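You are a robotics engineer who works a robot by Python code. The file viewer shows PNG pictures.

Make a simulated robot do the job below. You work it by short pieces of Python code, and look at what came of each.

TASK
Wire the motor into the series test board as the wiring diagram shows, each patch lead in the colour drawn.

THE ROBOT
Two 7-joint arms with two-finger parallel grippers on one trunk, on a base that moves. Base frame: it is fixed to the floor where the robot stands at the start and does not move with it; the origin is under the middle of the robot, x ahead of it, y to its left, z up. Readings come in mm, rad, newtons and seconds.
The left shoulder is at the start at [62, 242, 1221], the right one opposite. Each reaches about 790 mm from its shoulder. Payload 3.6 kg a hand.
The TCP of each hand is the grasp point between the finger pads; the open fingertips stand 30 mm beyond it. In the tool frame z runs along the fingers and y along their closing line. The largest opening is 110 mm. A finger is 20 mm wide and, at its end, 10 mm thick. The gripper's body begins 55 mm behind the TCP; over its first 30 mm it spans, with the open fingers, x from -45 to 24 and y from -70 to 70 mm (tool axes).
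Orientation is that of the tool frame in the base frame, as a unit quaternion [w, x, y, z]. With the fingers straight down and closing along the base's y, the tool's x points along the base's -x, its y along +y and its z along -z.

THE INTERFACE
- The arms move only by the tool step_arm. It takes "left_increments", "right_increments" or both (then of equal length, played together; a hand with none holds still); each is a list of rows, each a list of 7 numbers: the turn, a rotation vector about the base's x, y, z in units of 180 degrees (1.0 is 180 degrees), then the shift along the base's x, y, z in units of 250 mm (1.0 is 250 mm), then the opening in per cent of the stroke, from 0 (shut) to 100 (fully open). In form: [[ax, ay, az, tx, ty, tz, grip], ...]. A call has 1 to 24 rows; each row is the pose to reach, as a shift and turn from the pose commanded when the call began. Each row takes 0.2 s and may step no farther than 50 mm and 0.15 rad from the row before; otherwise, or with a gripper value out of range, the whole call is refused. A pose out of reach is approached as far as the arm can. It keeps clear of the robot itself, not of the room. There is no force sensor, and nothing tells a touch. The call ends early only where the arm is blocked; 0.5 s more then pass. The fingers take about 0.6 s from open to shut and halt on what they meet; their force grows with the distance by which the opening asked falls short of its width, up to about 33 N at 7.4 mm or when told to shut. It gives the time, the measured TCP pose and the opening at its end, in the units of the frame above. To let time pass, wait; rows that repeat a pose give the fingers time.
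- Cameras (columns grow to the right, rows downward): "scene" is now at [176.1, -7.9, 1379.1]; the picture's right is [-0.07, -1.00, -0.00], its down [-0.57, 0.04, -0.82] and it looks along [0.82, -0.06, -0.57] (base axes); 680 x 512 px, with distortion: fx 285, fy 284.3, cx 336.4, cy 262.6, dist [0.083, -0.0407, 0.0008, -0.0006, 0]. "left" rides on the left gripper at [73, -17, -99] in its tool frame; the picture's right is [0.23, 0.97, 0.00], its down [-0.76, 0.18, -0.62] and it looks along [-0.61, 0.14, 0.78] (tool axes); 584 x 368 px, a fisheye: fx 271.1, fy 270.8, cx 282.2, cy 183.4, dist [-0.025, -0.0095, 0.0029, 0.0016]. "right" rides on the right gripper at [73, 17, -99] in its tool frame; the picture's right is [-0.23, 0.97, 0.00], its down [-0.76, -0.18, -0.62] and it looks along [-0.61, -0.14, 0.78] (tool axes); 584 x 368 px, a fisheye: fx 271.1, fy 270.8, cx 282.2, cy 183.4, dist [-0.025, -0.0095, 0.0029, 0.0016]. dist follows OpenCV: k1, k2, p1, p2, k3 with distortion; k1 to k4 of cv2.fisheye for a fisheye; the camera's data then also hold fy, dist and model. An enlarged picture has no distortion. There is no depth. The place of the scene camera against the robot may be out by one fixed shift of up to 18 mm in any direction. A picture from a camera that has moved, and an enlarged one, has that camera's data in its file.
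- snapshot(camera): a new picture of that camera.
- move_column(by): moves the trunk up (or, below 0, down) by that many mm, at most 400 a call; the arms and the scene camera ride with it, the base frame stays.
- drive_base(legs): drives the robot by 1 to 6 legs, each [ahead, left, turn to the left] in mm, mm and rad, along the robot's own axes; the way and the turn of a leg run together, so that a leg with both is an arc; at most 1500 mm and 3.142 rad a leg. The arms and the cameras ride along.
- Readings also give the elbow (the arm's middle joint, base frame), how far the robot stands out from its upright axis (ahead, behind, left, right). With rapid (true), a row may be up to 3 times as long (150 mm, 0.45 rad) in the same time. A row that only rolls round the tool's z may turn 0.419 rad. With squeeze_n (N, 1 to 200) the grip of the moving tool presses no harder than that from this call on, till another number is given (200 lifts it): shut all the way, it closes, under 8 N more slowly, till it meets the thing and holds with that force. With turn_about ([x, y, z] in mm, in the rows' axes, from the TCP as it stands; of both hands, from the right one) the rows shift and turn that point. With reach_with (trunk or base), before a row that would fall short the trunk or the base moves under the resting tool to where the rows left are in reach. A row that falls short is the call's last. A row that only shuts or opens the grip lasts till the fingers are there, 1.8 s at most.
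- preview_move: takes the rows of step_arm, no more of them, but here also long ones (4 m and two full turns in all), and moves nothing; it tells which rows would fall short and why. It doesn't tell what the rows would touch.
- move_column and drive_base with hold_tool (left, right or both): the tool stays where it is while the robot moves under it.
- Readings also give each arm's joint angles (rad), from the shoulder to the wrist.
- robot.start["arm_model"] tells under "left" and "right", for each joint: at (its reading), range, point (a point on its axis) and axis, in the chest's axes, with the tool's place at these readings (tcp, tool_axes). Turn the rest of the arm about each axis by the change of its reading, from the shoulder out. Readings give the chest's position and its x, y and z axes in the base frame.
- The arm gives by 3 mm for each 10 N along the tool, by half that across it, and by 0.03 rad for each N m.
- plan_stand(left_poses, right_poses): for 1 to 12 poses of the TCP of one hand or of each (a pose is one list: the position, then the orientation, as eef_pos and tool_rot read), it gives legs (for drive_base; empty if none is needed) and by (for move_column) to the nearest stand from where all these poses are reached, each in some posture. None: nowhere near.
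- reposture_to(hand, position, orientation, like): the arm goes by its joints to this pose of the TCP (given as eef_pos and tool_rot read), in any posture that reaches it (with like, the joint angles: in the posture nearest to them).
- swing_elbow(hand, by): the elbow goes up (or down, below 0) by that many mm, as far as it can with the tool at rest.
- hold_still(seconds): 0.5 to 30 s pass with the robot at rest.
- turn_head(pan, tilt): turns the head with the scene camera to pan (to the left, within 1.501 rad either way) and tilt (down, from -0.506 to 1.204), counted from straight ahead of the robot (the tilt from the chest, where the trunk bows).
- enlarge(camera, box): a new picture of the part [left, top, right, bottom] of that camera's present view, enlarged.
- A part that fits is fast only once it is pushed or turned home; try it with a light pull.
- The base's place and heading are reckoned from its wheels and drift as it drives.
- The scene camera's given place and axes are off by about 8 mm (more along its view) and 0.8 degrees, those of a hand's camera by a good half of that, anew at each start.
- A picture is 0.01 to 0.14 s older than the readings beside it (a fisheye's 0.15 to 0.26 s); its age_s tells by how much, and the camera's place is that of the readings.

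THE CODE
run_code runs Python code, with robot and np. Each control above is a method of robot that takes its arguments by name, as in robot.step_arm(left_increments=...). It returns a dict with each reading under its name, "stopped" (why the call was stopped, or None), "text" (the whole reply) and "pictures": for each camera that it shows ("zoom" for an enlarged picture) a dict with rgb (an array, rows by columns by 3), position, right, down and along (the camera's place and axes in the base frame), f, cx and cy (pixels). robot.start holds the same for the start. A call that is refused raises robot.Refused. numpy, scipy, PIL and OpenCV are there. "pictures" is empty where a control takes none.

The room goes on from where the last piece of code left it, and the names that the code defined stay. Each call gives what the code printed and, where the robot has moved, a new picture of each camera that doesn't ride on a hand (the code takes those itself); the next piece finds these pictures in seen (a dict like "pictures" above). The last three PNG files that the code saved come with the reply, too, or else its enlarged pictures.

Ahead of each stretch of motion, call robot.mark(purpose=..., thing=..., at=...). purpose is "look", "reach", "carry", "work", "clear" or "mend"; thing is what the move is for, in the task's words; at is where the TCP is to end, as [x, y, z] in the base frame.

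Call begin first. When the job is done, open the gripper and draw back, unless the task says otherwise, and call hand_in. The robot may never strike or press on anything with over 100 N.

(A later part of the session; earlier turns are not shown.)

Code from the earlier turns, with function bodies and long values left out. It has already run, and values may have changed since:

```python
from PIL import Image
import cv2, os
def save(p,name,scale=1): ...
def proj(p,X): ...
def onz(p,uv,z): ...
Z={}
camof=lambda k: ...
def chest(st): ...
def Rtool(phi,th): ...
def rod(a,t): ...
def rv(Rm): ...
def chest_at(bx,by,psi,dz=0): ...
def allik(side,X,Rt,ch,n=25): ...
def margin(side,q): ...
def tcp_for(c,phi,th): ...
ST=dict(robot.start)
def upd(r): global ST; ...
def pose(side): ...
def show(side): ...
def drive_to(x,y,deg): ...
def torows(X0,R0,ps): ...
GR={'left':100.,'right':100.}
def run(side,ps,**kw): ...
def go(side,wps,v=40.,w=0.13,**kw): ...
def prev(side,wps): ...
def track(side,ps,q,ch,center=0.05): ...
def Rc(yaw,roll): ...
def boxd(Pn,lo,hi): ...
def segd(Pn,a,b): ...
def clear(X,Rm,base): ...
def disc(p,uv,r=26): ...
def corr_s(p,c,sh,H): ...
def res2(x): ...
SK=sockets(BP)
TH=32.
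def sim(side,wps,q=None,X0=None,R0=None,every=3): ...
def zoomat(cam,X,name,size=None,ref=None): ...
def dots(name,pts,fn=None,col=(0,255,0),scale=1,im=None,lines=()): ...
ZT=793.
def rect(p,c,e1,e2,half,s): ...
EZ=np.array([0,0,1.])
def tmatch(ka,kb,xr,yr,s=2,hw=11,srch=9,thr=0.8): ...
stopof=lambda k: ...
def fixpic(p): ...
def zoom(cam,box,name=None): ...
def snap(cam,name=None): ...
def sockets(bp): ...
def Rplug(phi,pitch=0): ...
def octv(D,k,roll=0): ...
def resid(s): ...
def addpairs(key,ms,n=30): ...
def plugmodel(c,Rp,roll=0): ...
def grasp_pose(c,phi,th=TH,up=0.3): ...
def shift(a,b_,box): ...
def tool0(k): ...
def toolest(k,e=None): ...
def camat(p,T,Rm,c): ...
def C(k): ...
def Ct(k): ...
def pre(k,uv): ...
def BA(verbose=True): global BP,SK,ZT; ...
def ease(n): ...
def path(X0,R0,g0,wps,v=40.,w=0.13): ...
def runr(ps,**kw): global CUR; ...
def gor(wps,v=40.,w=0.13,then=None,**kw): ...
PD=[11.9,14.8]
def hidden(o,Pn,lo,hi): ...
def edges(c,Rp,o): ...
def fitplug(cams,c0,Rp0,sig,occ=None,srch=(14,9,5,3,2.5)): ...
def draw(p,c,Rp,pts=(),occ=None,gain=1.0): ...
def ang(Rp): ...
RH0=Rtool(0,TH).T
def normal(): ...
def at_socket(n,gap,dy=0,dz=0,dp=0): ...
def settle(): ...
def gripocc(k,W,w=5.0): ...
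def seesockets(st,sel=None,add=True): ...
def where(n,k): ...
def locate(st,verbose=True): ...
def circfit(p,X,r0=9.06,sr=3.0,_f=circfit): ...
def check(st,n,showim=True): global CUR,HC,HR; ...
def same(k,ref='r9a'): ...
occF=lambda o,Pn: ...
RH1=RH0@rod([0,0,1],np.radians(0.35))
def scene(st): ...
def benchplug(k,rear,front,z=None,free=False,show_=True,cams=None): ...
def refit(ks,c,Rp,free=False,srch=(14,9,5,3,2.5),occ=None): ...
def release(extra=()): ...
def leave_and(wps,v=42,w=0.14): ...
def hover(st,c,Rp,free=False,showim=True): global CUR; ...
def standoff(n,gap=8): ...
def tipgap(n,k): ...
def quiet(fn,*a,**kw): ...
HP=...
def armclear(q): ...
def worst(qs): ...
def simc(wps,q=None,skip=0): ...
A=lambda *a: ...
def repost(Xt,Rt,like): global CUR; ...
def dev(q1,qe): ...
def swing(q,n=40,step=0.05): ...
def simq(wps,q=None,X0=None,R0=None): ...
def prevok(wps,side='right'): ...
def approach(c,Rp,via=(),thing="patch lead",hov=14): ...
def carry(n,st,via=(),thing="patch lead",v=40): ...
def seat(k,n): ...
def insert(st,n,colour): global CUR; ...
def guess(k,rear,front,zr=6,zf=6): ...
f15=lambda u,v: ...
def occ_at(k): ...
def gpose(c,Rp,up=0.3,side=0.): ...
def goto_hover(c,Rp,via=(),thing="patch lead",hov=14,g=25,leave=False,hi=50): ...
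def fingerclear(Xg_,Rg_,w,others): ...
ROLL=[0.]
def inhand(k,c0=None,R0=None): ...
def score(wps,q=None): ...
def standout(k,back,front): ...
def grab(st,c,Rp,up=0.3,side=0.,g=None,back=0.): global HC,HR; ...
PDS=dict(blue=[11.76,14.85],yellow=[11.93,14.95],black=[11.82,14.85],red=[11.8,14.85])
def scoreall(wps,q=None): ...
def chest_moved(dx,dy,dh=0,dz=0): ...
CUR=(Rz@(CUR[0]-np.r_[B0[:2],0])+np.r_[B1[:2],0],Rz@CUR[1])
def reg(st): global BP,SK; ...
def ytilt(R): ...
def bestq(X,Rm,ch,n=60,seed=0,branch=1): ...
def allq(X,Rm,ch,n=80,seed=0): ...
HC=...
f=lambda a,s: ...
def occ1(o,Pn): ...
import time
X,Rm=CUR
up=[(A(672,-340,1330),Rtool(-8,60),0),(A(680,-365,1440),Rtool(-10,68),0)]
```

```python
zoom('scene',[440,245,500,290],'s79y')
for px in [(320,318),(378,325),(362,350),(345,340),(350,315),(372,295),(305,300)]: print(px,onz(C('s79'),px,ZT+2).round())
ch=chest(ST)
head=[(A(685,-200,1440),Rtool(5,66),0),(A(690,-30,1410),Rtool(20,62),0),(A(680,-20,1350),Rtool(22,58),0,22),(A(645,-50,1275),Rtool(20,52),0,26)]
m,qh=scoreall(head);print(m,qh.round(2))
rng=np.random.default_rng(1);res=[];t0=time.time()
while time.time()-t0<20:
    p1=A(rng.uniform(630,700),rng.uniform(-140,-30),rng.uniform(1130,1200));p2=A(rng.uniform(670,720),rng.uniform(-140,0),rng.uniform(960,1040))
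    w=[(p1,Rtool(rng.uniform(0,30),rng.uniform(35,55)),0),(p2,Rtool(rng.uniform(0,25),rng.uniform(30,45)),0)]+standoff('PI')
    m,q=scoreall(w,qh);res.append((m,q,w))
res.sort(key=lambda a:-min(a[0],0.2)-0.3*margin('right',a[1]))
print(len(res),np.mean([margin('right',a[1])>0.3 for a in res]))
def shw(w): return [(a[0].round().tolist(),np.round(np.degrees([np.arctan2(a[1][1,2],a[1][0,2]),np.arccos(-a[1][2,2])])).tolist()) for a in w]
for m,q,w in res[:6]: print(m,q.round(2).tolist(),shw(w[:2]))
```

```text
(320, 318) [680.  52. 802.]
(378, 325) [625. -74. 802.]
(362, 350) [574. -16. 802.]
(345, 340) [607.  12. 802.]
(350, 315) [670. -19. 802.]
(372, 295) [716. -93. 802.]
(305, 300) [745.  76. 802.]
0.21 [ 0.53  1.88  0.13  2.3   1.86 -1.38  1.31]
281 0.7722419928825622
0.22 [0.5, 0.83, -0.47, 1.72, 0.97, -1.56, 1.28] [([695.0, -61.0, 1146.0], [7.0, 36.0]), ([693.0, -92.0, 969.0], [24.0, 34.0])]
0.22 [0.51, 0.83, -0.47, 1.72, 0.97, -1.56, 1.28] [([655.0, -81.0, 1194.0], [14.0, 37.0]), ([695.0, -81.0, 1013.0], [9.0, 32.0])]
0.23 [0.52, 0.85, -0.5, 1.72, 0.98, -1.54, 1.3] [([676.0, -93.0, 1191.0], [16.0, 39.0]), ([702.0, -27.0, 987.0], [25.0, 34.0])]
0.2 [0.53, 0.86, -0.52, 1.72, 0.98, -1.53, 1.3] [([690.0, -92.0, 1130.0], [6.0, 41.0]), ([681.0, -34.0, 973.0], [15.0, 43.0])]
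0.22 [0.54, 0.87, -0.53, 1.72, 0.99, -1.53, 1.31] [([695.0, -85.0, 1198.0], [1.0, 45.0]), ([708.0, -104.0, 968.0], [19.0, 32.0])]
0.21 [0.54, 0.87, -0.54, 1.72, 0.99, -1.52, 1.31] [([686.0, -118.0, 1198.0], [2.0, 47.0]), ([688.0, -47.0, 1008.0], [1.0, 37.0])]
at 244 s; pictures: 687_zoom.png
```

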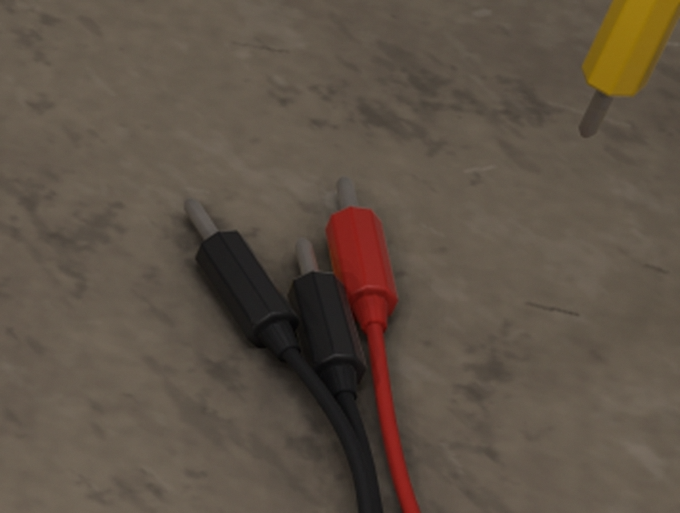

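```python
best=None
for w in ([(A(612,-95,1190),Rtool(14,38),0),(A(660,-115,1040),Rtool(10,32),0),(A(700,-70,935),Rtool(6,32),0)],
          [(A(625,-95,1190),Rtool(10,35),0),(A(675,-115,1030),Rtool(10,30),0)],
          [(A(635,-100,1190),Rtool(10,35),0),(A(690,-115,1020),Rtool(10,30),0)]):
    m,q=scoreall(head+w+standoff('PI'));print(m,q.round(2))
    if best is None and m>0.08 and margin('right',q)>0.3: best=head+w+standoff('PI')
simc(best)
if prevok(best):
    gor(best,v=38,w=0.14);settle();_,t=quiet(check,80,'PI');L=t.splitlines();print('\n'.join([L[0]]+L[-3:]))
```

```text
0.1 [ 0.8   1.03 -0.96  1.72  1.04 -1.36  1.46]
0.17 [ 0.68  0.98 -0.79  1.72  1.02 -1.42  1.41]
0.2 [ 0.67  0.97 -0.76  1.72  1.02 -1.43  1.4 ]
rows 31 ok True margin 0.10 end [0.8, 1.03, -0.96, 1.72, 1.04, -1.36, 1.46] {'board': 32, 'bench': 45, 'rwall': 219, 'bwall': 197, 'card': 359, 'T': 380}
every row is in reach
right t 254.1 tcp [755.  -21.  876.1] yaw 4.7 tilt 31.0 roll -0.1 w 10.9 q [0.54, 0.88, -0.55, 1.72, 0.99, -1.52, 1.31] elbow [461.2, -241.1, 1037.4] chest [141.0, 130.5, 1219.8]
   reading - aim [-0.94 -1.37  0.22] [-0.13  0.07  0.14]
in hand [-0.75  0.03 31.25] yaw,pitch,roll [ 0.36 -1.3   2.04] rms 0.53 tip [-28.33   0.24  49.37]
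  located by 3 sockets [-0.    0.93  0.65] [ 0.02 -0.01  0.01] rms 0.34
tip from PI : gap 8.38 left -1.47 up -0.75 | yaw err 0.11 pitch -2.32
  tool - aim [-0.98 -1.58  0.73] [-0.13  0.07  0.06]
at 255 s; pictures: scene, a.png
```

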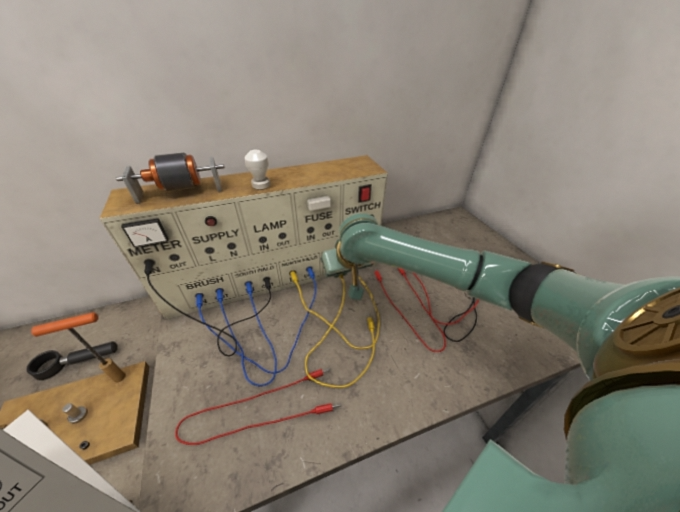

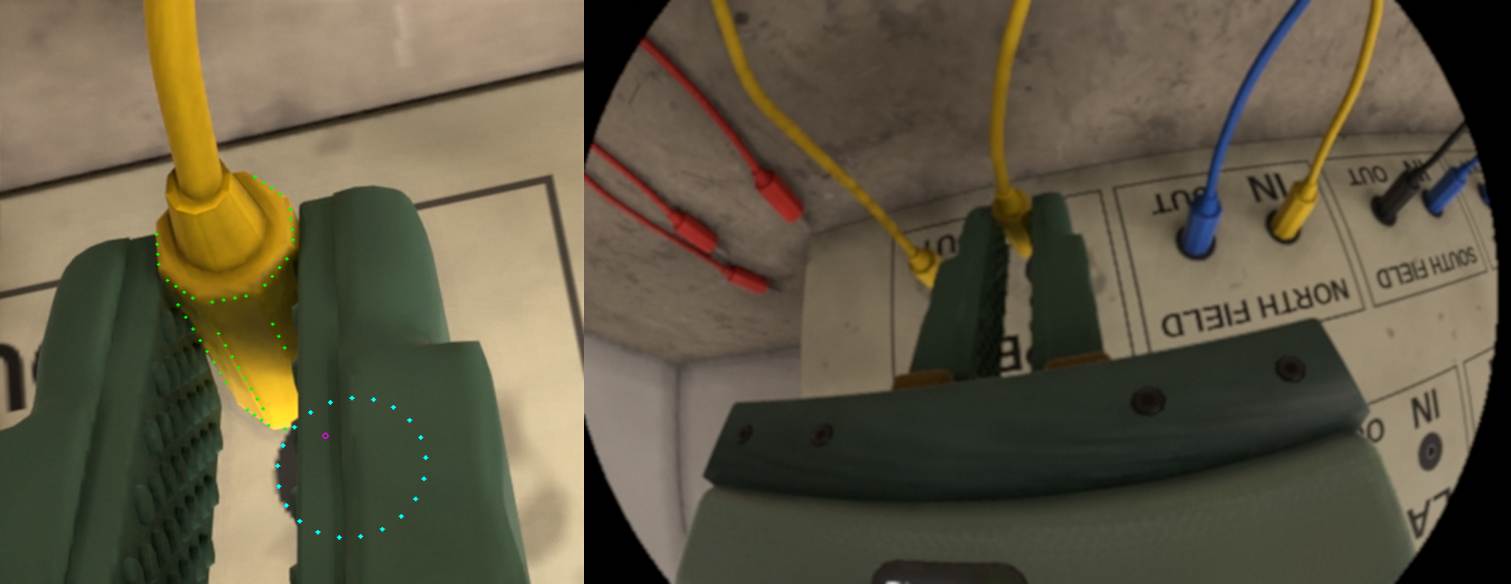

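```python
for k in ('r77a','r80a'):
  for c0 in (A(-1,0,30.3),A(0,0,31),A(0.5,0,31.8)): inhand(k,c0)
HC,HR=inhand('r80a',HC)
a=draw(Ct('r80a'),HC,HR,occ=occF,gain=1.2)[150:450,130:330];b=np.clip(Z['r77a']['rgb']*1.2,0,255).astype(np.uint8)[150:450,165:365]
Image.fromarray(cv2.resize(np.hstack([a,b]),None,fx=3,fy=3,interpolation=cv2.INTER_CUBIC)).save('a.png')
```

```text
in hand [-0.14  0.03 30.73] yaw,pitch,roll [0.3  0.93 3.34] rms 0.59 tip [-28.41   0.2   47.76]
in hand [-0.12  0.03 30.7 ] yaw,pitch,roll [0.3  0.92 3.34] rms 0.61 tip [-28.38   0.2   47.74]
in hand [-0.15  0.03 30.76] yaw,pitch,roll [0.3  0.91 2.85] rms 0.59 tip [-28.41   0.2   47.8 ]
in hand [-0.8   0.03 31.29] yaw,pitch,roll [ 0.36 -1.27  1.99] rms 0.53 tip [-28.39   0.24  49.39]
in hand [-0.77  0.03 31.26] yaw,pitch,roll [ 0.36 -1.28  2.07] rms 0.54 tip [-28.36   0.24  49.37]
in hand [-0.74  0.03 31.25] yaw,pitch,roll [ 0.36 -1.26  2.01] rms 0.55 tip [-28.33   0.24  49.35]
in hand [-0.79  0.03 31.3 ] yaw,pitch,roll [ 0.36 -1.27  2.  ] rms 0.53 tip [-28.38   0.24  49.41]
at 255 s; pictures: a.png
```

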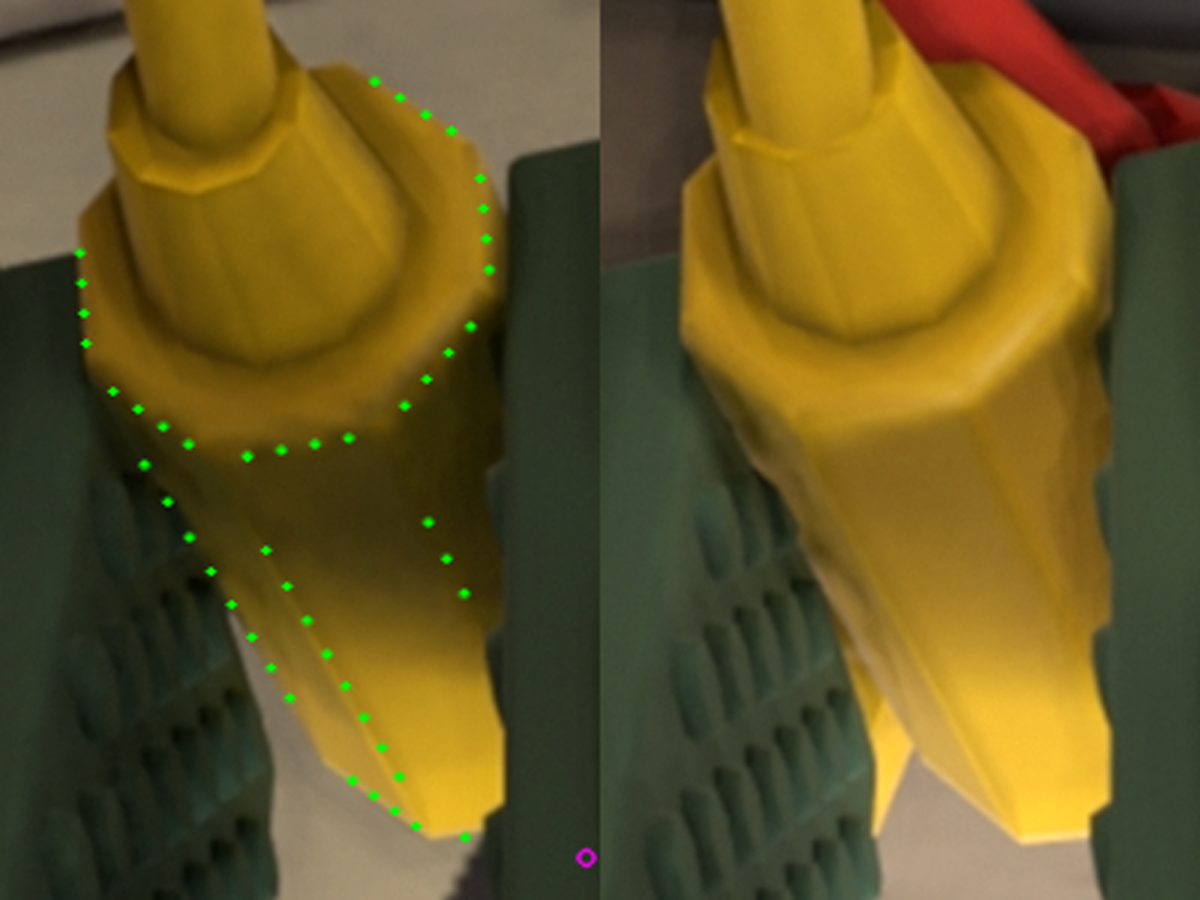

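```python
print(insert(80,'PI','yellow'))
scene(84);zoom('scene',[335,298,410,355],'s84z');save(Z['s84z'],'b.png')
```

```text
tip from PI : gap -5.92 left 0.37 up -0.11 | yaw err 0.16 pitch 0.02
tip from PI : gap -17.87 left 0.04 up 0.38 | yaw err 0.04 pitch -0.30
  pressed by 5.6, seat 6.05
tip from PI : gap -18.06 left 0.08 up 0.55 | yaw err -0.01 pitch 0.19
  tool - aim [0.76 0.18 0.06] [-0.11  0.25  0.01]
  seat 6.15
HOME t 258.4 None
True
at 258 s; pictures: scene, a.png, b.png
```

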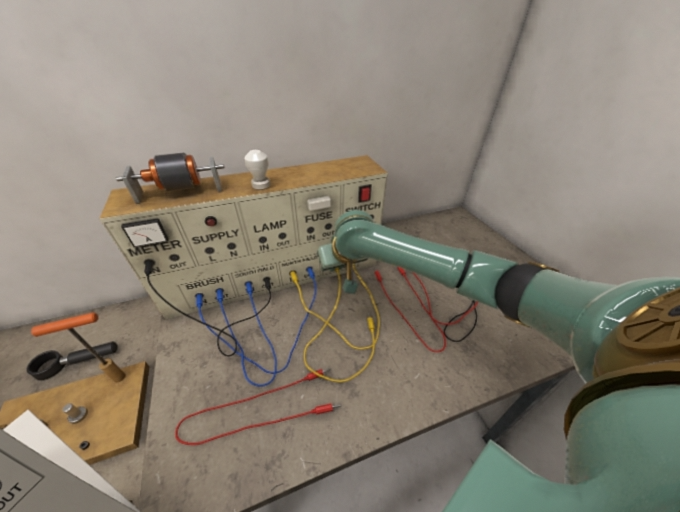

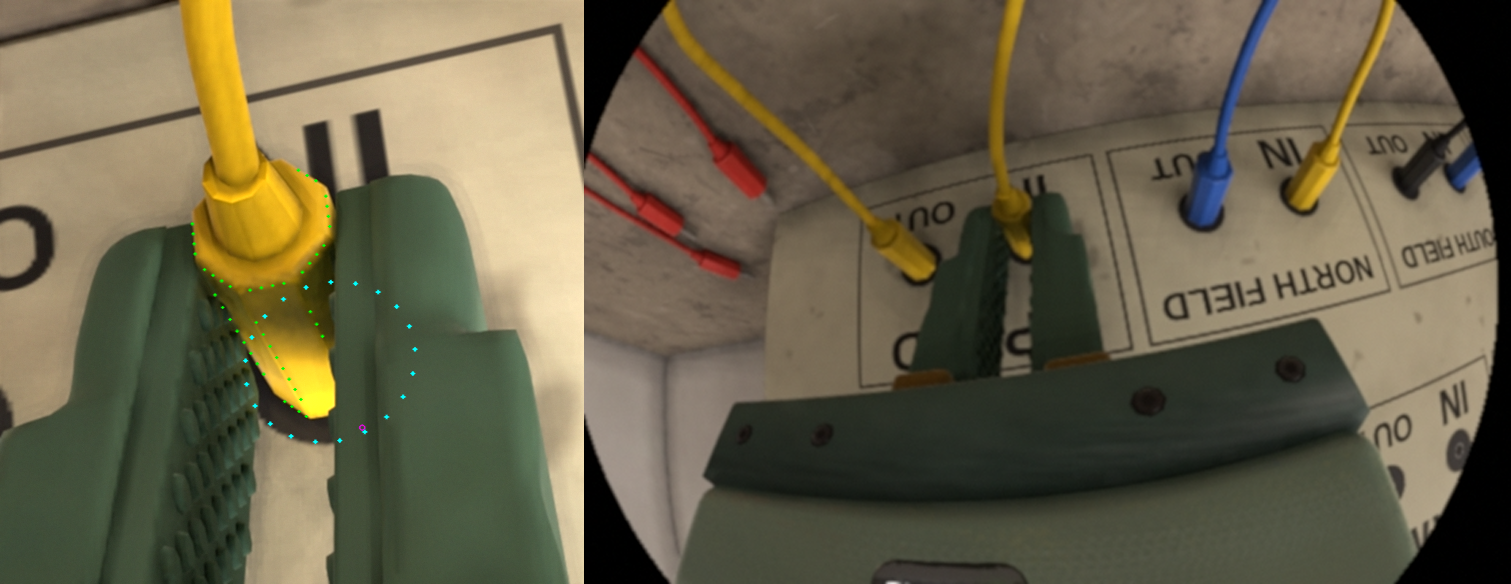

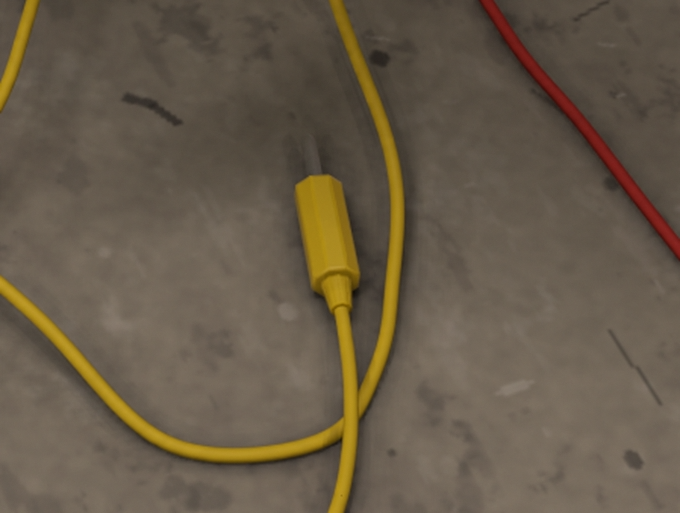

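```python
c,Rp=benchplug('s84z',(335,280),(319,185))
for px in [(368,85),(388,140),(397,200),(395,262),(388,325),(372,385)]: print((Rp.T@(onz(C('s84z'),px,ZT+2)-c)).round(1))
p=C('s84z');im=p['rgb'].astype(float)
for row in (85,200,262,325):
    yl=(im[row,:,0]-im[row,:,2])>60;xs=np.where(yl[360 if row>100 else 340:420])[0];print(row,len(xs), len(xs)/p['f']*np.linalg.norm(c-p['position']))
```

```text
plug [631.19 -56.97 805.55] above bench 6.00 yaw,pitch,roll [-11.89  -0.07  -0.41] rms 0.43
[ 51.8 -19.5  -4.1]
[ 32.7 -21.8  -4.1]
[ 13.  -20.9  -4.1]
[ -6.3 -17.   -4.1]
[-25.1 -12.1  -4.1]
[-42.1  -5.3  -4.1]
85 14 3.700721701355122
200 14 3.700721701355122
262 15 3.9650589657376303
325 15 3.9650589657376303
at 258 s; pictures: none, as the robot has not moved
```

```python
cs=c+3*Rp[:,1]
ok=goto_hover(cs,Rp,via=[(A(690,-40,912),Rtool(-3,TH),22)],thing='second yellow patch lead, second plug',leave=True,g=19)
print(ok)
if ok: c,Rp=hover(85,c,Rp)
```

```text
rows 9 ok True margin 0.26 end [0.15, 0.98, -0.55, 2.16, 0.82, -1.78, 2.02] {'board': 85, 'bench': 14, 'rwall': 286, 'bwall': 250, 'card': 307, 'T': 393}
every row is in reach
right t 261.2 tcp [615.8 -49.9 843.5] yaw -12.1 tilt 32.2 roll 0.0 w 21.1 q [0.16, 0.99, -0.56, 2.16, 0.81, -1.77, 2.03] elbow [403.4, -292.2, 1035.5] chest [141.4, 129.9, 1220.4]
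   reading - aim [-0.46  0.86 -1.77] [-0.03 -0.24 -0.18]
True
  tool - aim [ 0.13  0.55 -0.78] [ 0.03 -0.27 -0.11]
plug [631.2  -57.46 805.5 ] above bench 5.95 yaw,pitch,roll [-11.69  -1.97   0.63] rms 0.33 moved [ 0.   -0.49 -0.05]
at 262 s; pictures: scene, a.png
```

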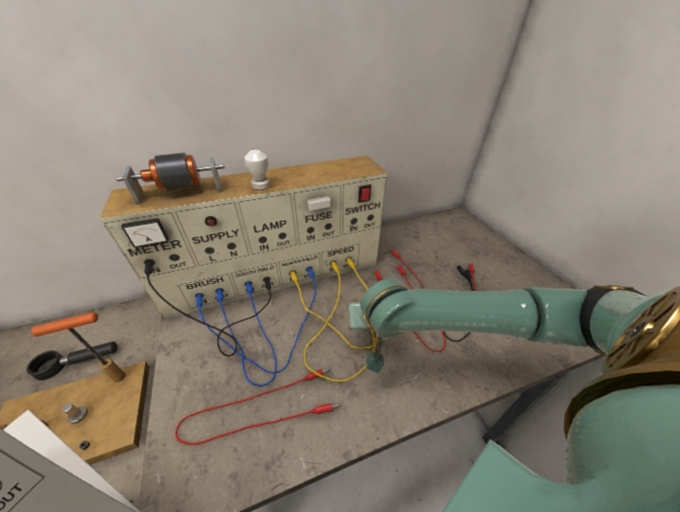

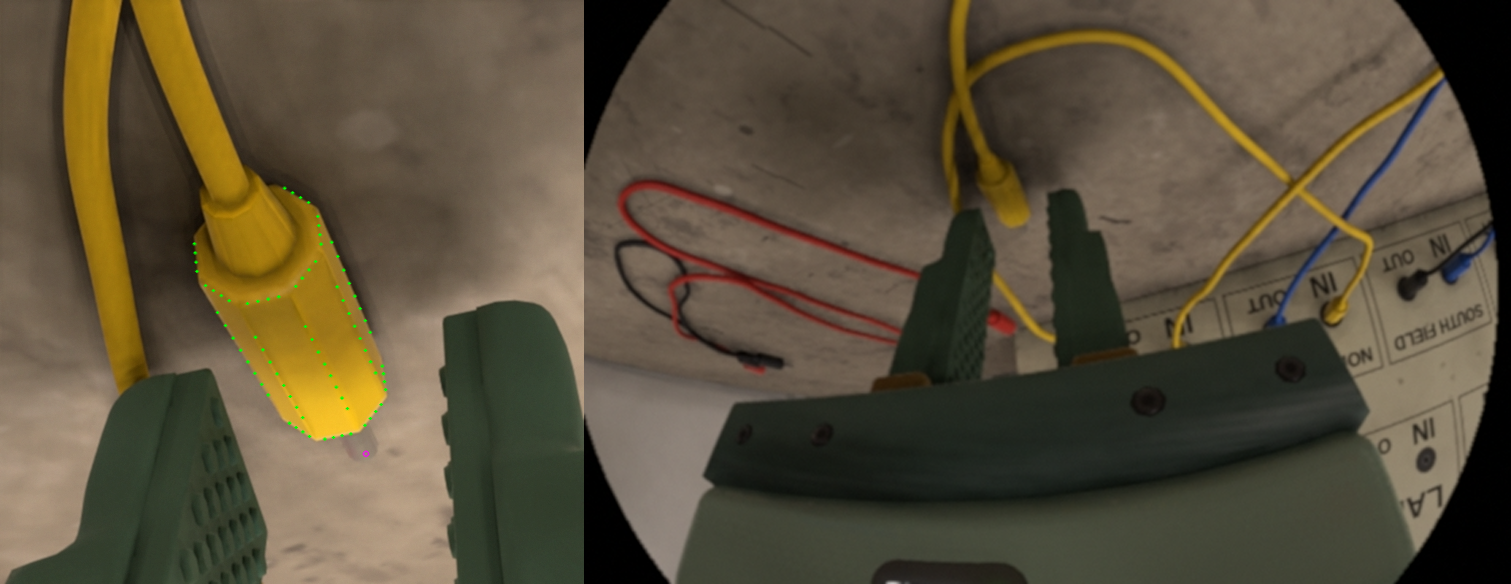

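```python
def grab2(st,c,Rp,pts,back=0.,g=None):
    """pts: (up, side) points of the way down; the last is the grip"""
    global HC,HR
    g=GR['right'] if g is None else g;ROLL[0]=ang(Rp)[2];Rq_=Rp
    ps=[(*gpose(c-back*Rp[:,0],Rp,u,s),g) for u,s in pts]
    quiet(runr,ps+[(ps[-1][0],ps[-1][1],0)])
    print('grip',ST['right_width'],'reading - aim',pose('right')[0]-CUR[0],ST['stopped'])
    k='r%d'%st;snap('right',k);zoomat('right',CUR[0]+30*CUR[1][:,2],k+'a',ref=Z[k]);HC,HR=inhand2(k+'a',back)
    Image.fromarray(np.hstack([draw(Ct(k+'a'),HC,HR,occ=occF,gain=1.4),cv2.resize(Z[k]['rgb'],(927,584),interpolation=cv2.INTER_CUBIC)])).save('a.png')
    return 9.5<ST['right_width']<12.5
def inhand2(k,back=0):
    out=[]
    for z0 in (29.8,31,32.2):
        ro=ROLL[0] if ST['right_width']>11.25 else 0
        out.append(fitplug([Ct(k)],A(-0.3-0.85*back,0.03,z0+0.53*back),RH1@rod([1,0,0],np.radians(ro)),[2,0.03,2,3 if ro==0 else 8,3,0.1],occF))
    out.sort(key=lambda a:a[2]);print([(a[0].round(1).tolist(),round(float(ang(RH0.T@a[1])[1]),1),round(float(a[2]),2)) for a in out]);return out[0][:2]
Rp=Rplug(ang(Rp)[0])
print(grab2(86,c,Rp,[(9,3),(5,3),(3,3.6),(1.5,6.2),(-0.2,6.6),(-0.2,6.6)],back=1.0))
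```

```text
grip 11.0 reading - aim [0.31 0.27 2.16] None
[([0.5, 0.0, 31.4], -2.6, 0.41), ([0.3, 0.0, 30.5], 0.2, 0.41), ([0.5, 0.0, 31.5], -2.6, 0.43)]
True
at 264 s; pictures: scene, a.png
```

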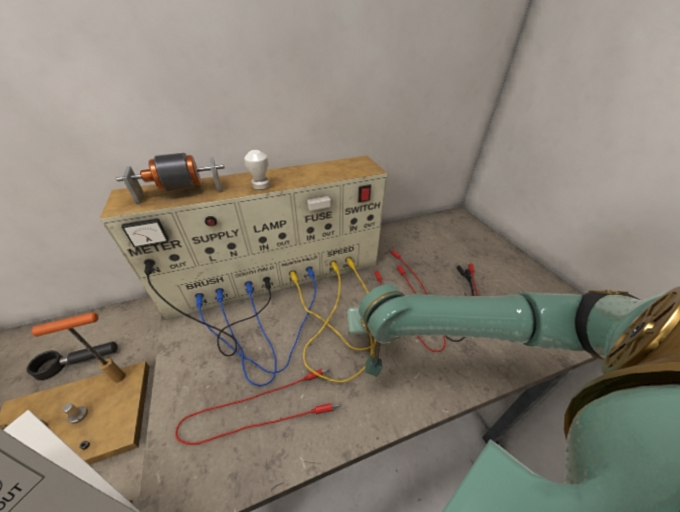

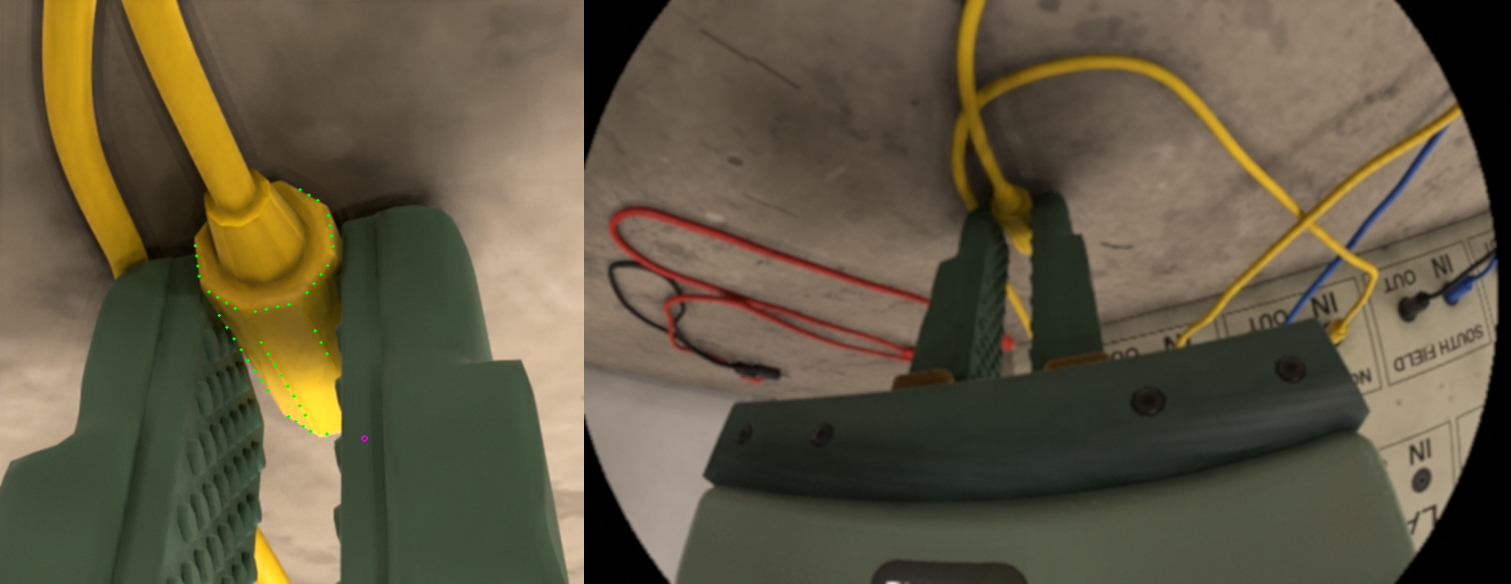

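```python
print(carry('LO',87,via=[(A(650,30,965),Rtool(0,TH),0)],thing='second yellow patch lead'))
def relief(k,hyp,name='b.png'):
    p=Ct(k);ims=[]
    for c_,R_ in hyp:
        pts=[c_+R_@[-22,2.45*np.cos(a),2.45*np.sin(a)] for a in np.arange(0,6.28,.52)]
        im=draw(p,c_,R_,occ=occF,gain=1.3);u=proj(p,c_).astype(int)
        im=cv2.resize(im,None,fx=2,fy=2,interpolation=cv2.INTER_CUBIC)
        for P_ in pts: cv2.circle(im,tuple(int(round(a*2+.5)) for a in proj(p,P_)),2,(0,255,255),-1)
        ims.append(im[2*120:2*460,2*(u[0]-130):2*(u[0]+70)])
    return np.hstack(ims)
def hyps(k):
    return [fitplug([Ct(k)],A(-0.3,0.03,z0),RH1@rod([0,1,0],np.radians(dp)),[2,0.03,2,3,3,0.1],occF) for z0,dp in ((30.3,0),(31.8,0))]
h=hyps('r87a');print([(a[0].round(1).tolist(),round(float(ang(RH0.T@a[1])[1]),1),round(float(a[2]),2)) for a in h])
ref=[hyps(k)[1][:2] for k in ('r71a','r80a')]
Image.fromarray(np.hstack([relief('r71a',ref[:1]),relief('r80a',ref[1:]),relief('r87a',[a[:2] for a in h])])).save('b.png')
```

```text
rows 12 ok True margin 0.28 end [0.89, 0.64, -0.66, 1.81, 1.17, -2.08, 1.67] {'board': 32, 'bench': 61, 'rwall': 303, 'bwall': 197, 'card': 252, 'T': 268}
every row is in reach
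right t 266.2 tcp [744.   99.8 997.1] yaw 4.4 tilt 34.3 roll -0.0 w 11.0 q [0.86, 0.61, -0.61, 1.81, 1.16, -2.12, 1.66] elbow [511.9, -145.0, 1041.1] chest [142.5, 130.9, 1220.5]
   reading - aim [-0.24 -1.11  1.49] [-0.07  0.27 -0.09]
in hand [ 0.29  0.03 31.5 ] yaw,pitch,roll [ 0.36 -2.57 -0.09] rms 0.45 tip [-26.88   0.24  50.22]
  located by 14 sockets [-0.36  0.19  0.08] [-0.   -0.1  -0.03] rms 0.24
tip from LO : gap 8.14 left -0.61 up 0.63 | yaw err -0.10 pitch -0.17
  tool - aim [-0.27 -0.56  0.73] [-0.02  0.2  -0.09]
True
[([0.3, 0.0, 31.5], -2.6, 0.45), ([0.3, 0.0, 31.5], -2.6, 0.46)]
at 267 s; pictures: scene, a.png, b.png
```

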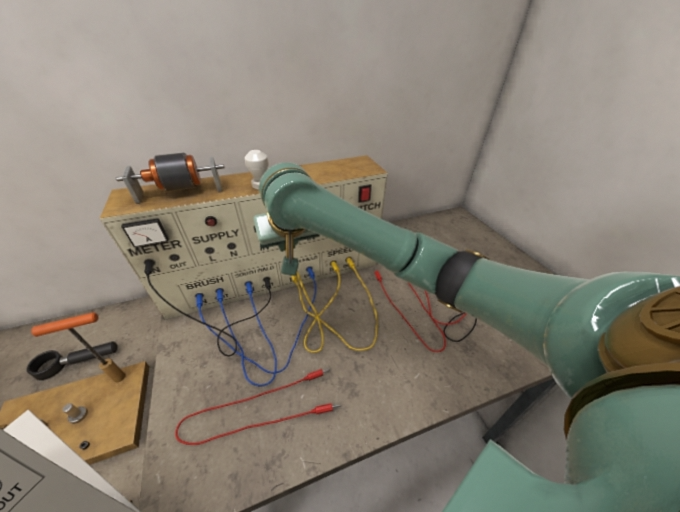

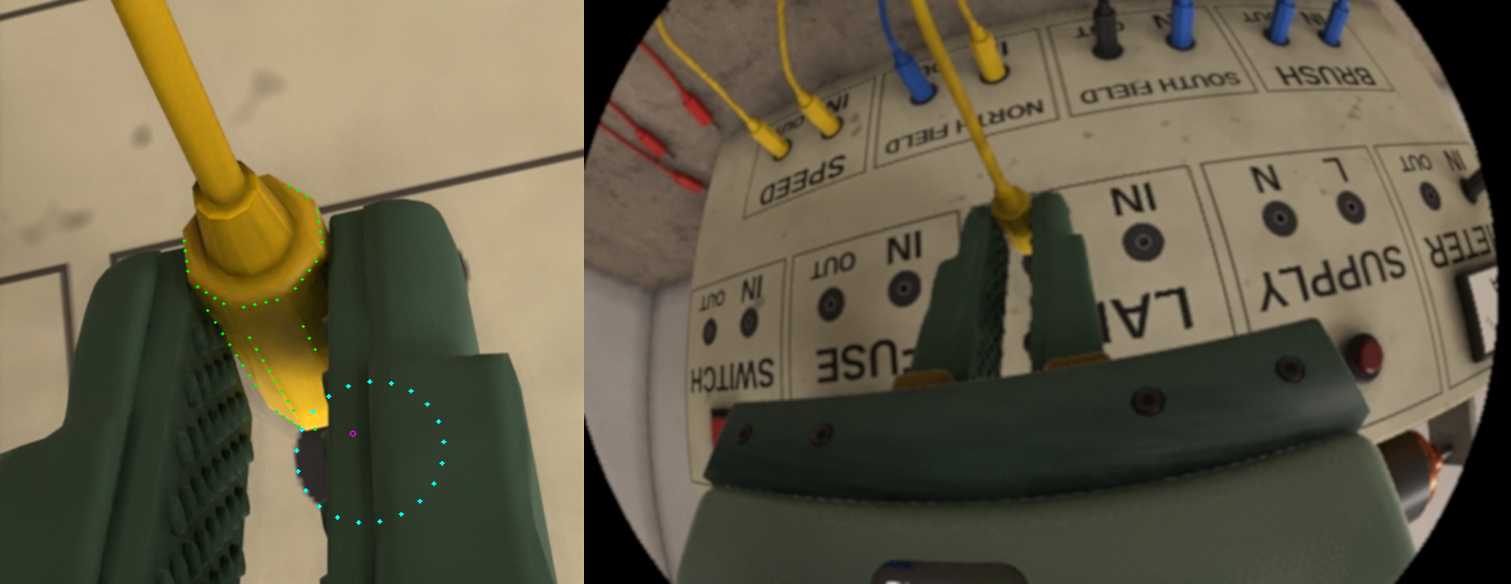

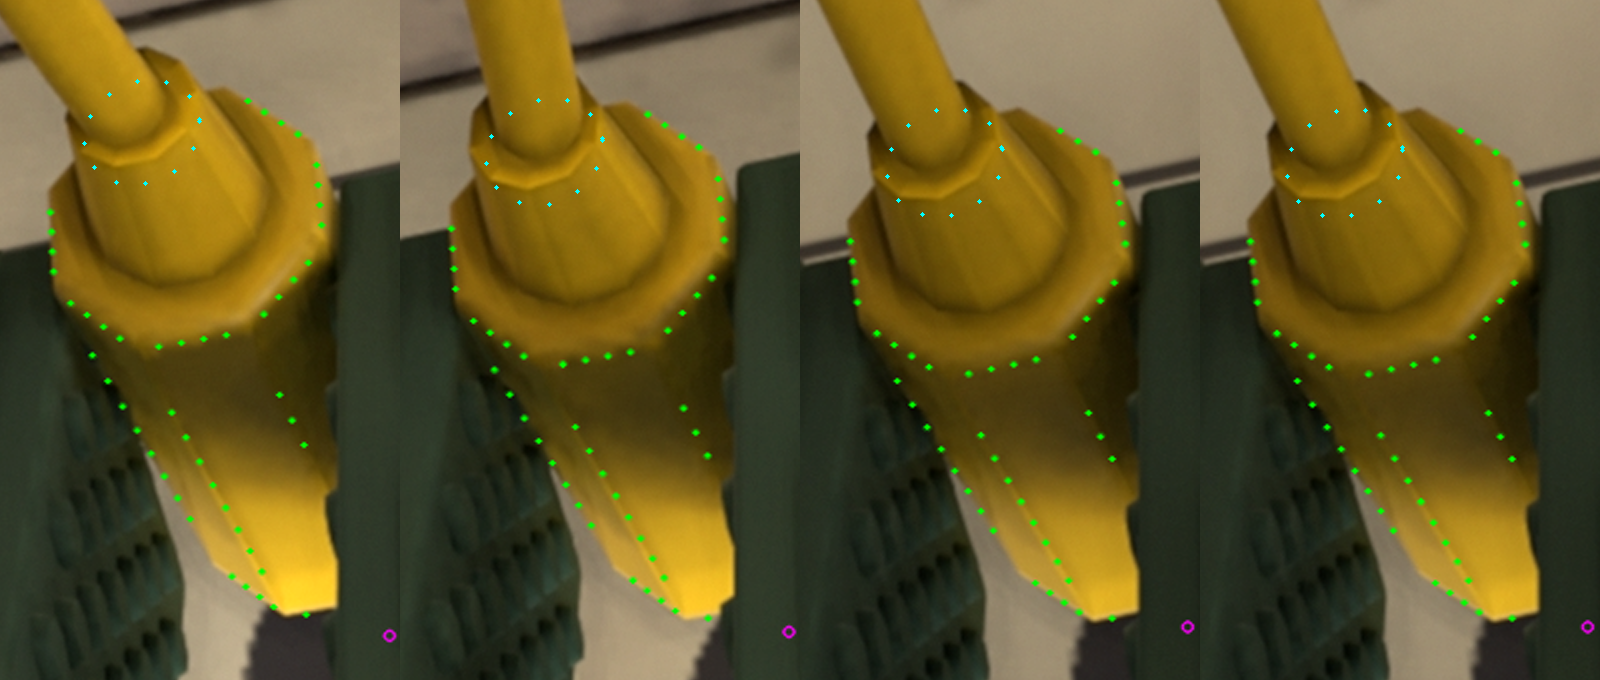

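```python
nb=normal();lf=np.cross(EZ,nb)
cand=[]
for k in Z:
    if k[0]!='s': continue
    try:
        p=C(k);u=proj(p,(SK['FI']+SK['FO'])/2+[0,0,65])
    except Exception as e: continue
    if 40<u[0]<640 and 40<u[1]<470 and p['f']>600: cand.append((k,p['position'].round().tolist(),round(p['f']),u.round().tolist()))
print(cand)
print(HP.shape, HP.min(0),HP.max(0))
```

```text
[('s0board', [173.0, 6.0, 1367.0], 709, [446.0, 210.0]), ('s2g', [338.0, -30.0, 1367.0], 926, [444.0, 455.0]), ('s5b', [322.0, 105.0, 1355.0], 1128, [339.0, 119.0]), ('s15p2', [323.0, 105.0, 1353.0], 1721, [611.0, 46.0]), ('s15p3', [323.0, 105.0, 1353.0], 1721, [313.0, 113.0]), ('s15p4', [323.0, 105.0, 1353.0], 1722, [146.0, 149.0]), ('s62q2', [262.0, 126.0, 1353.0], 1723, [552.0, 65.0]), ('s62q3', [262.0, 126.0, 1353.0], 1722, [277.0, 125.0]), ('s62q4', [262.0, 126.0, 1353.0], 1722, [128.0, 155.0])]
(24, 3) [ -45  -62 -113] [87 62 30]
at 267 s; pictures: none, as the robot has not moved
```

```python
save(Z['s62q3'],'a.png');save(Z['s62q4'],'b.png')
```

```text
at 267 s; pictures: a.png, b.png
```

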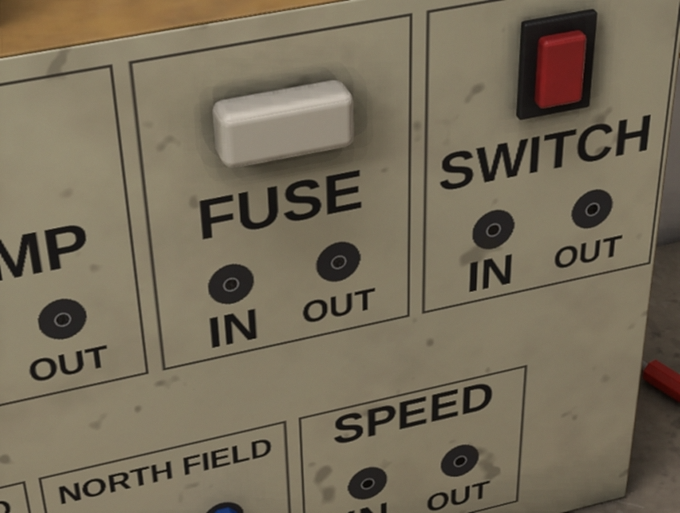

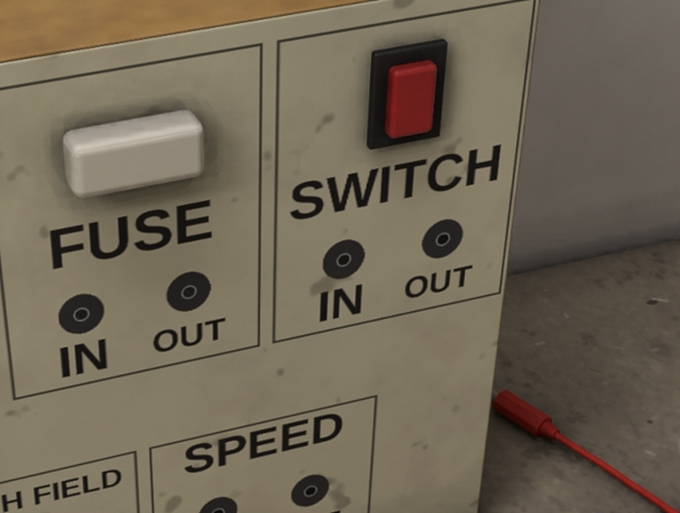

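```python
print(insert(87,'LO','yellow'))
scene(91);zoom('scene',[365,235,495,335],'s91z');save(Z['s91z'],'b.png')
```

```text
tip from LO : gap -6.22 left 0.01 up -0.04 | yaw err 0.26 pitch 0.13
tip from LO : gap -18.48 left 0.27 up 0.29 | yaw err 0.09 pitch 0.10
  pressed by 5.2, seat 6.10
tip from LO : gap -18.37 left 0.25 up 0.39 | yaw err 0.05 pitch 0.54
  tool - aim [ 0.64  0.3  -0.28] [-0.11  0.28  0.08]
  seat 5.95
HOME t 270.9 None
True
at 271 s; pictures: scene, a.png, b.png
```

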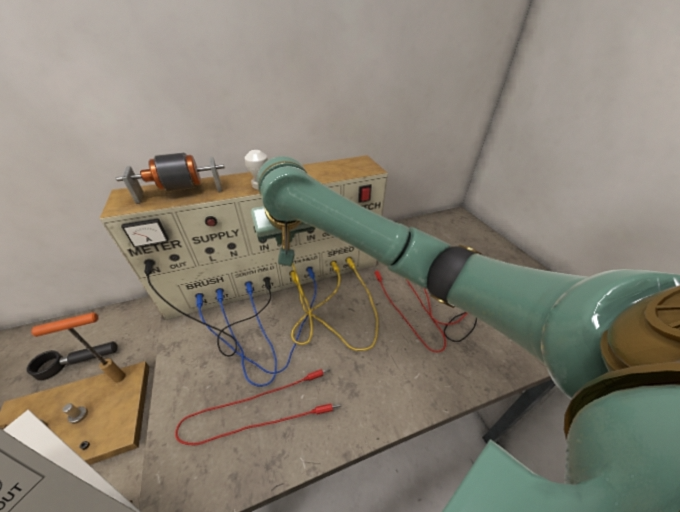

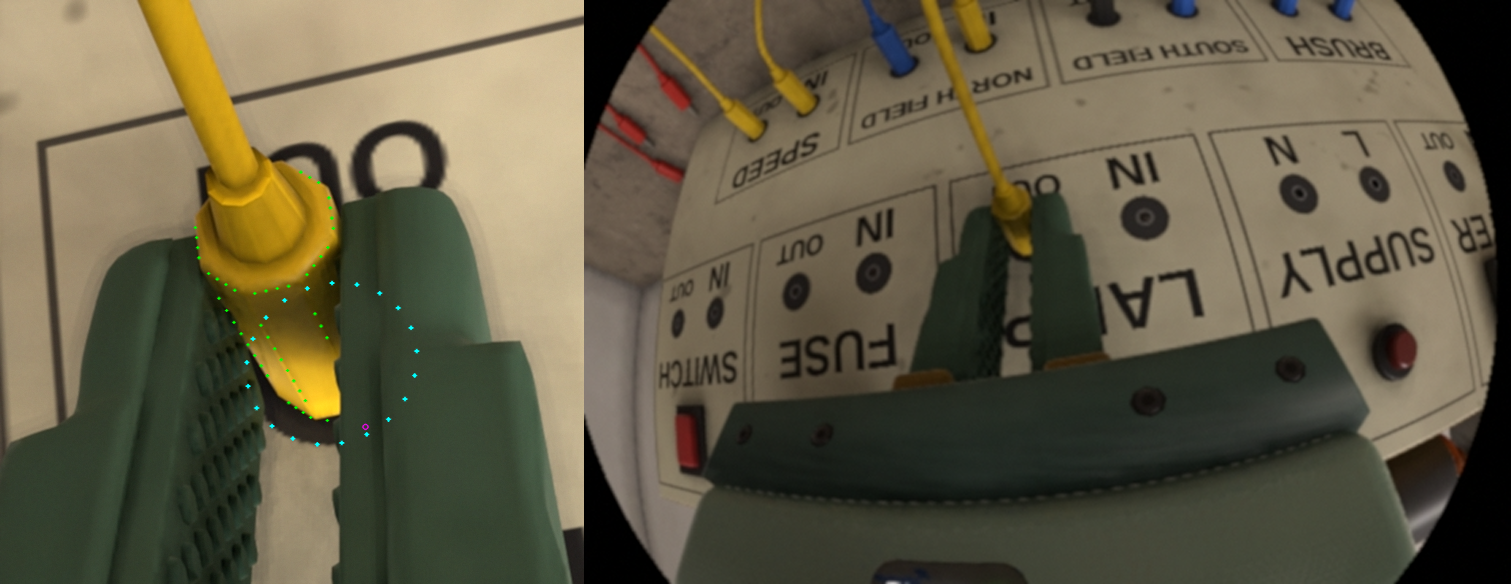

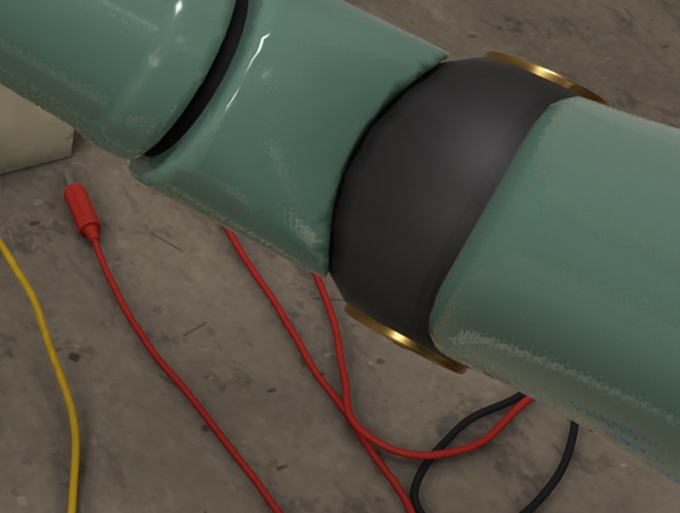

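```python
zoom('scene',[352,255,412,300],'s91y');save(Z['s91y'],'a.png');save(Z['s79z'],'b.png')
```

```text
at 271 s; pictures: a.png, b.png
```

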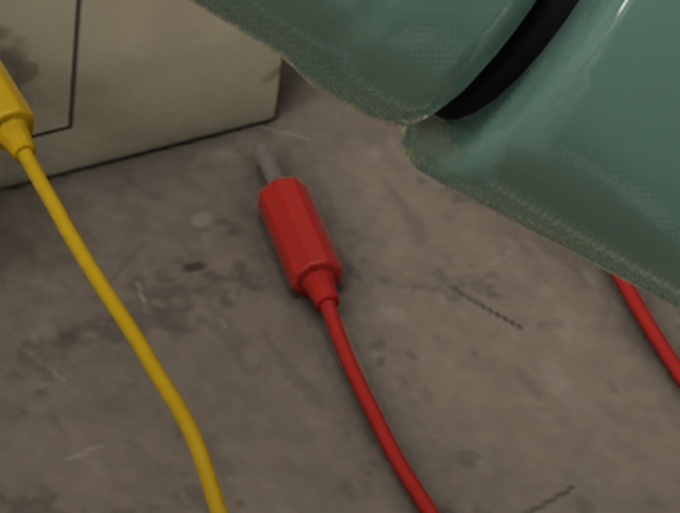

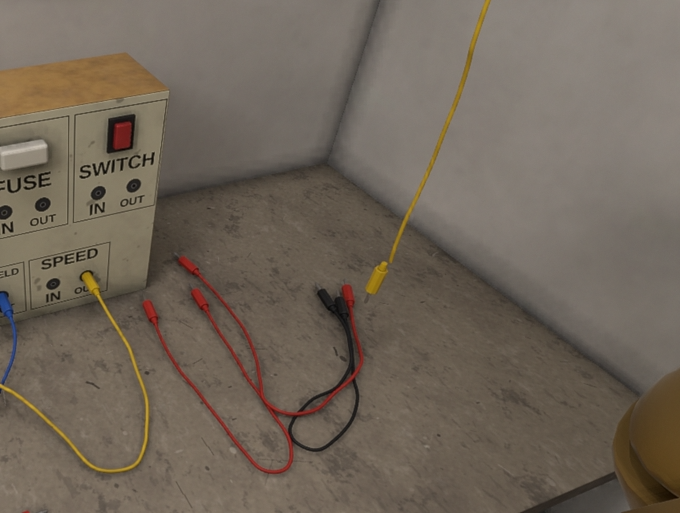

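```python
PD[:]=PDS['red']
c,Rp=benchplug('s91y',(316,275),(283,192))
ok=goto_hover(c,Rp,via=[(A(715,10,1020),Rtool(3,TH),25),(A(725,-115,950),Rtool(1,TH),25)],thing='red patch lead',leave=True)
print(ok)
if ok: c,Rp=hover(92,c,Rp)
```

```text
plug [ 777.3  -132.91  805.55] above bench 6.00 yaw,pitch,roll [-4.65 -0.01  0.74] rms 0.39
rows 13 ok True margin 0.46 end [0.25, 0.94, -0.26, 1.64, 0.92, -1.33, 1.21] {'board': 32, 'bench': 14, 'rwall': 266, 'bwall': 197, 'card': 311, 'T': 329}
every row is in reach
right t 274.5 tcp [ 761.7 -130.8  845.5] yaw -4.4 tilt 31.9 roll 0.1 w 26.8 q [0.25, 0.93, -0.24, 1.64, 0.91, -1.34, 1.19] elbow [416.4, -278.1, 1031.7] chest [141.3, 130.6, 1220.5]
   reading - aim [0.25 0.82 0.21] [0.07 0.06 0.26]
True
  tool - aim [ 1.22  0.23 -0.48] [ 0.1  -0.08  0.26]
plug [ 777.04 -133.23  805.73] above bench 6.18 yaw,pitch,roll [-4.82 -1.02  1.8 ] rms 0.45 moved [-0.26 -0.32  0.18]
at 275 s; pictures: scene, a.png
```

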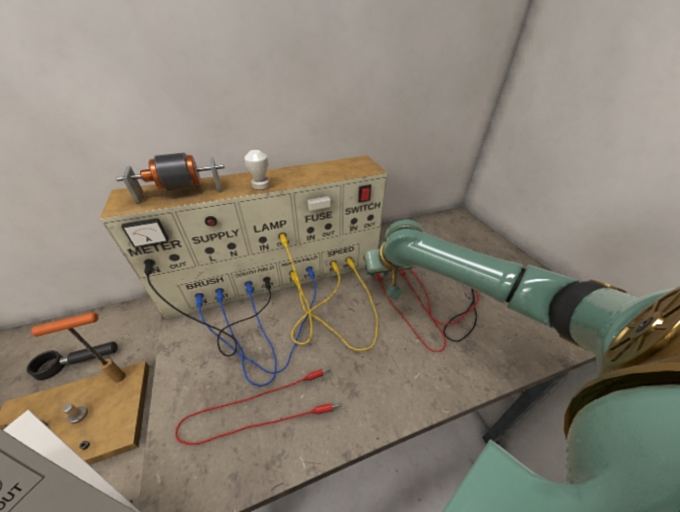

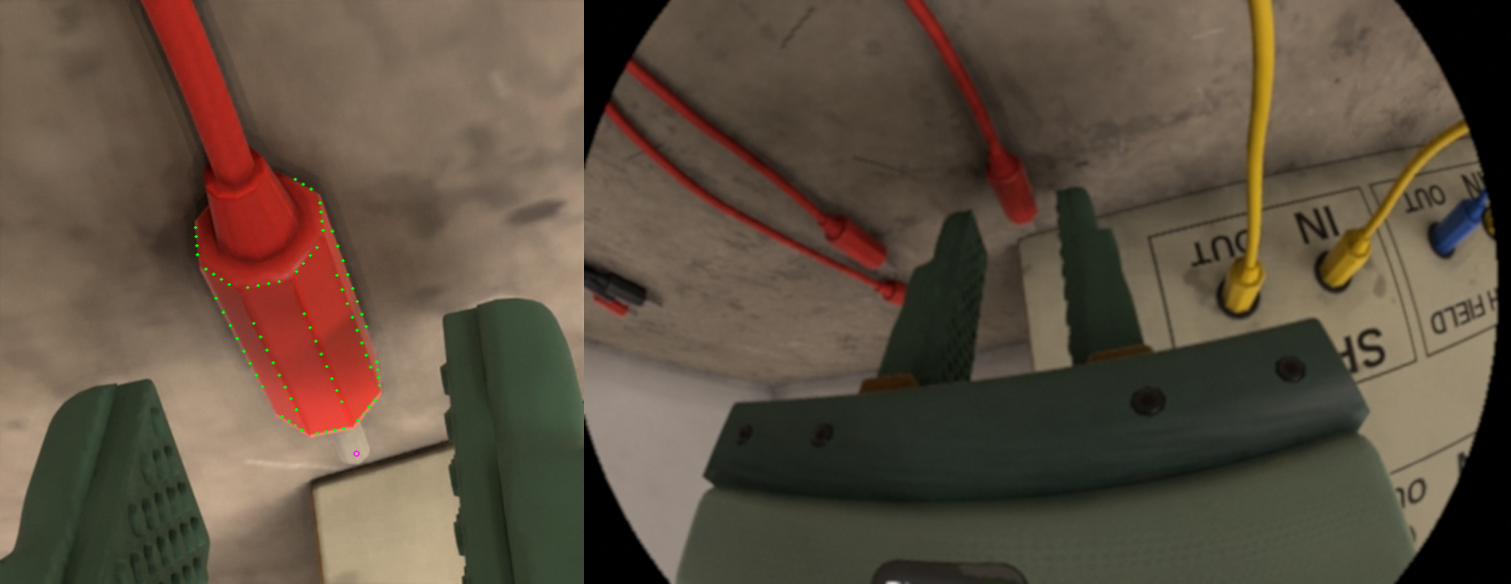

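```python
Rp=Rplug(ang(Rp)[0])
ok=grab2(93,c,Rp,[(8,0),(3,0),(0.2,0),(-0.3,0)],back=1.5);print(ok)
if ok and HC[2]<32.3: print(carry('FO',94,via=[(A(725,-110,955),Rtool(0,TH),0)],thing='red patch lead'))
```

```text
grip 10.7 reading - aim [ 0.    0.17 -0.07] None
[([-2.3, 0.0, 31.2], -0.3, 0.39), ([-2.3, 0.0, 31.3], -0.3, 0.4), ([-2.2, 0.0, 31.2], -0.3, 0.4)]
True
rows 12 ok True margin 0.43 end [0.68, 0.88, -0.41, 1.9, 1.27, -1.95, 1.46] {'board': 34, 'bench': 63, 'rwall': 271, 'bwall': 199, 'card': 351, 'T': 376}
every row is in reach
right t 279.3 tcp [752.   -9.  996.1] yaw 4.5 tilt 32.3 roll -0.0 w 10.7 q [0.67, 0.87, -0.39, 1.9, 1.27, -1.97, 1.47] elbow [482.2, -230.5, 1052.8] chest [141.8, 131.6, 1220.8]
   reading - aim [-0.37 -0.19  1.44] [-0.    0.02 -0.  ]
in hand [-2.48  0.03 31.52] yaw,pitch,roll [ 0.34 -0.21  0.42] rms 0.45 tip [-30.4    0.23  49.12]
  located by 10 sockets [ 0.13  0.04 -0.4 ] [ 0.08 -0.02 -0.01] rms 0.22
tip from FO : gap 8.39 left 0.64 up 0.71 | yaw err -0.08 pitch 0.11
  tool - aim [-0.78  0.62  0.76] [ 0.07  0.01 -0.07]
True
at 280 s; pictures: scene, a.png
```

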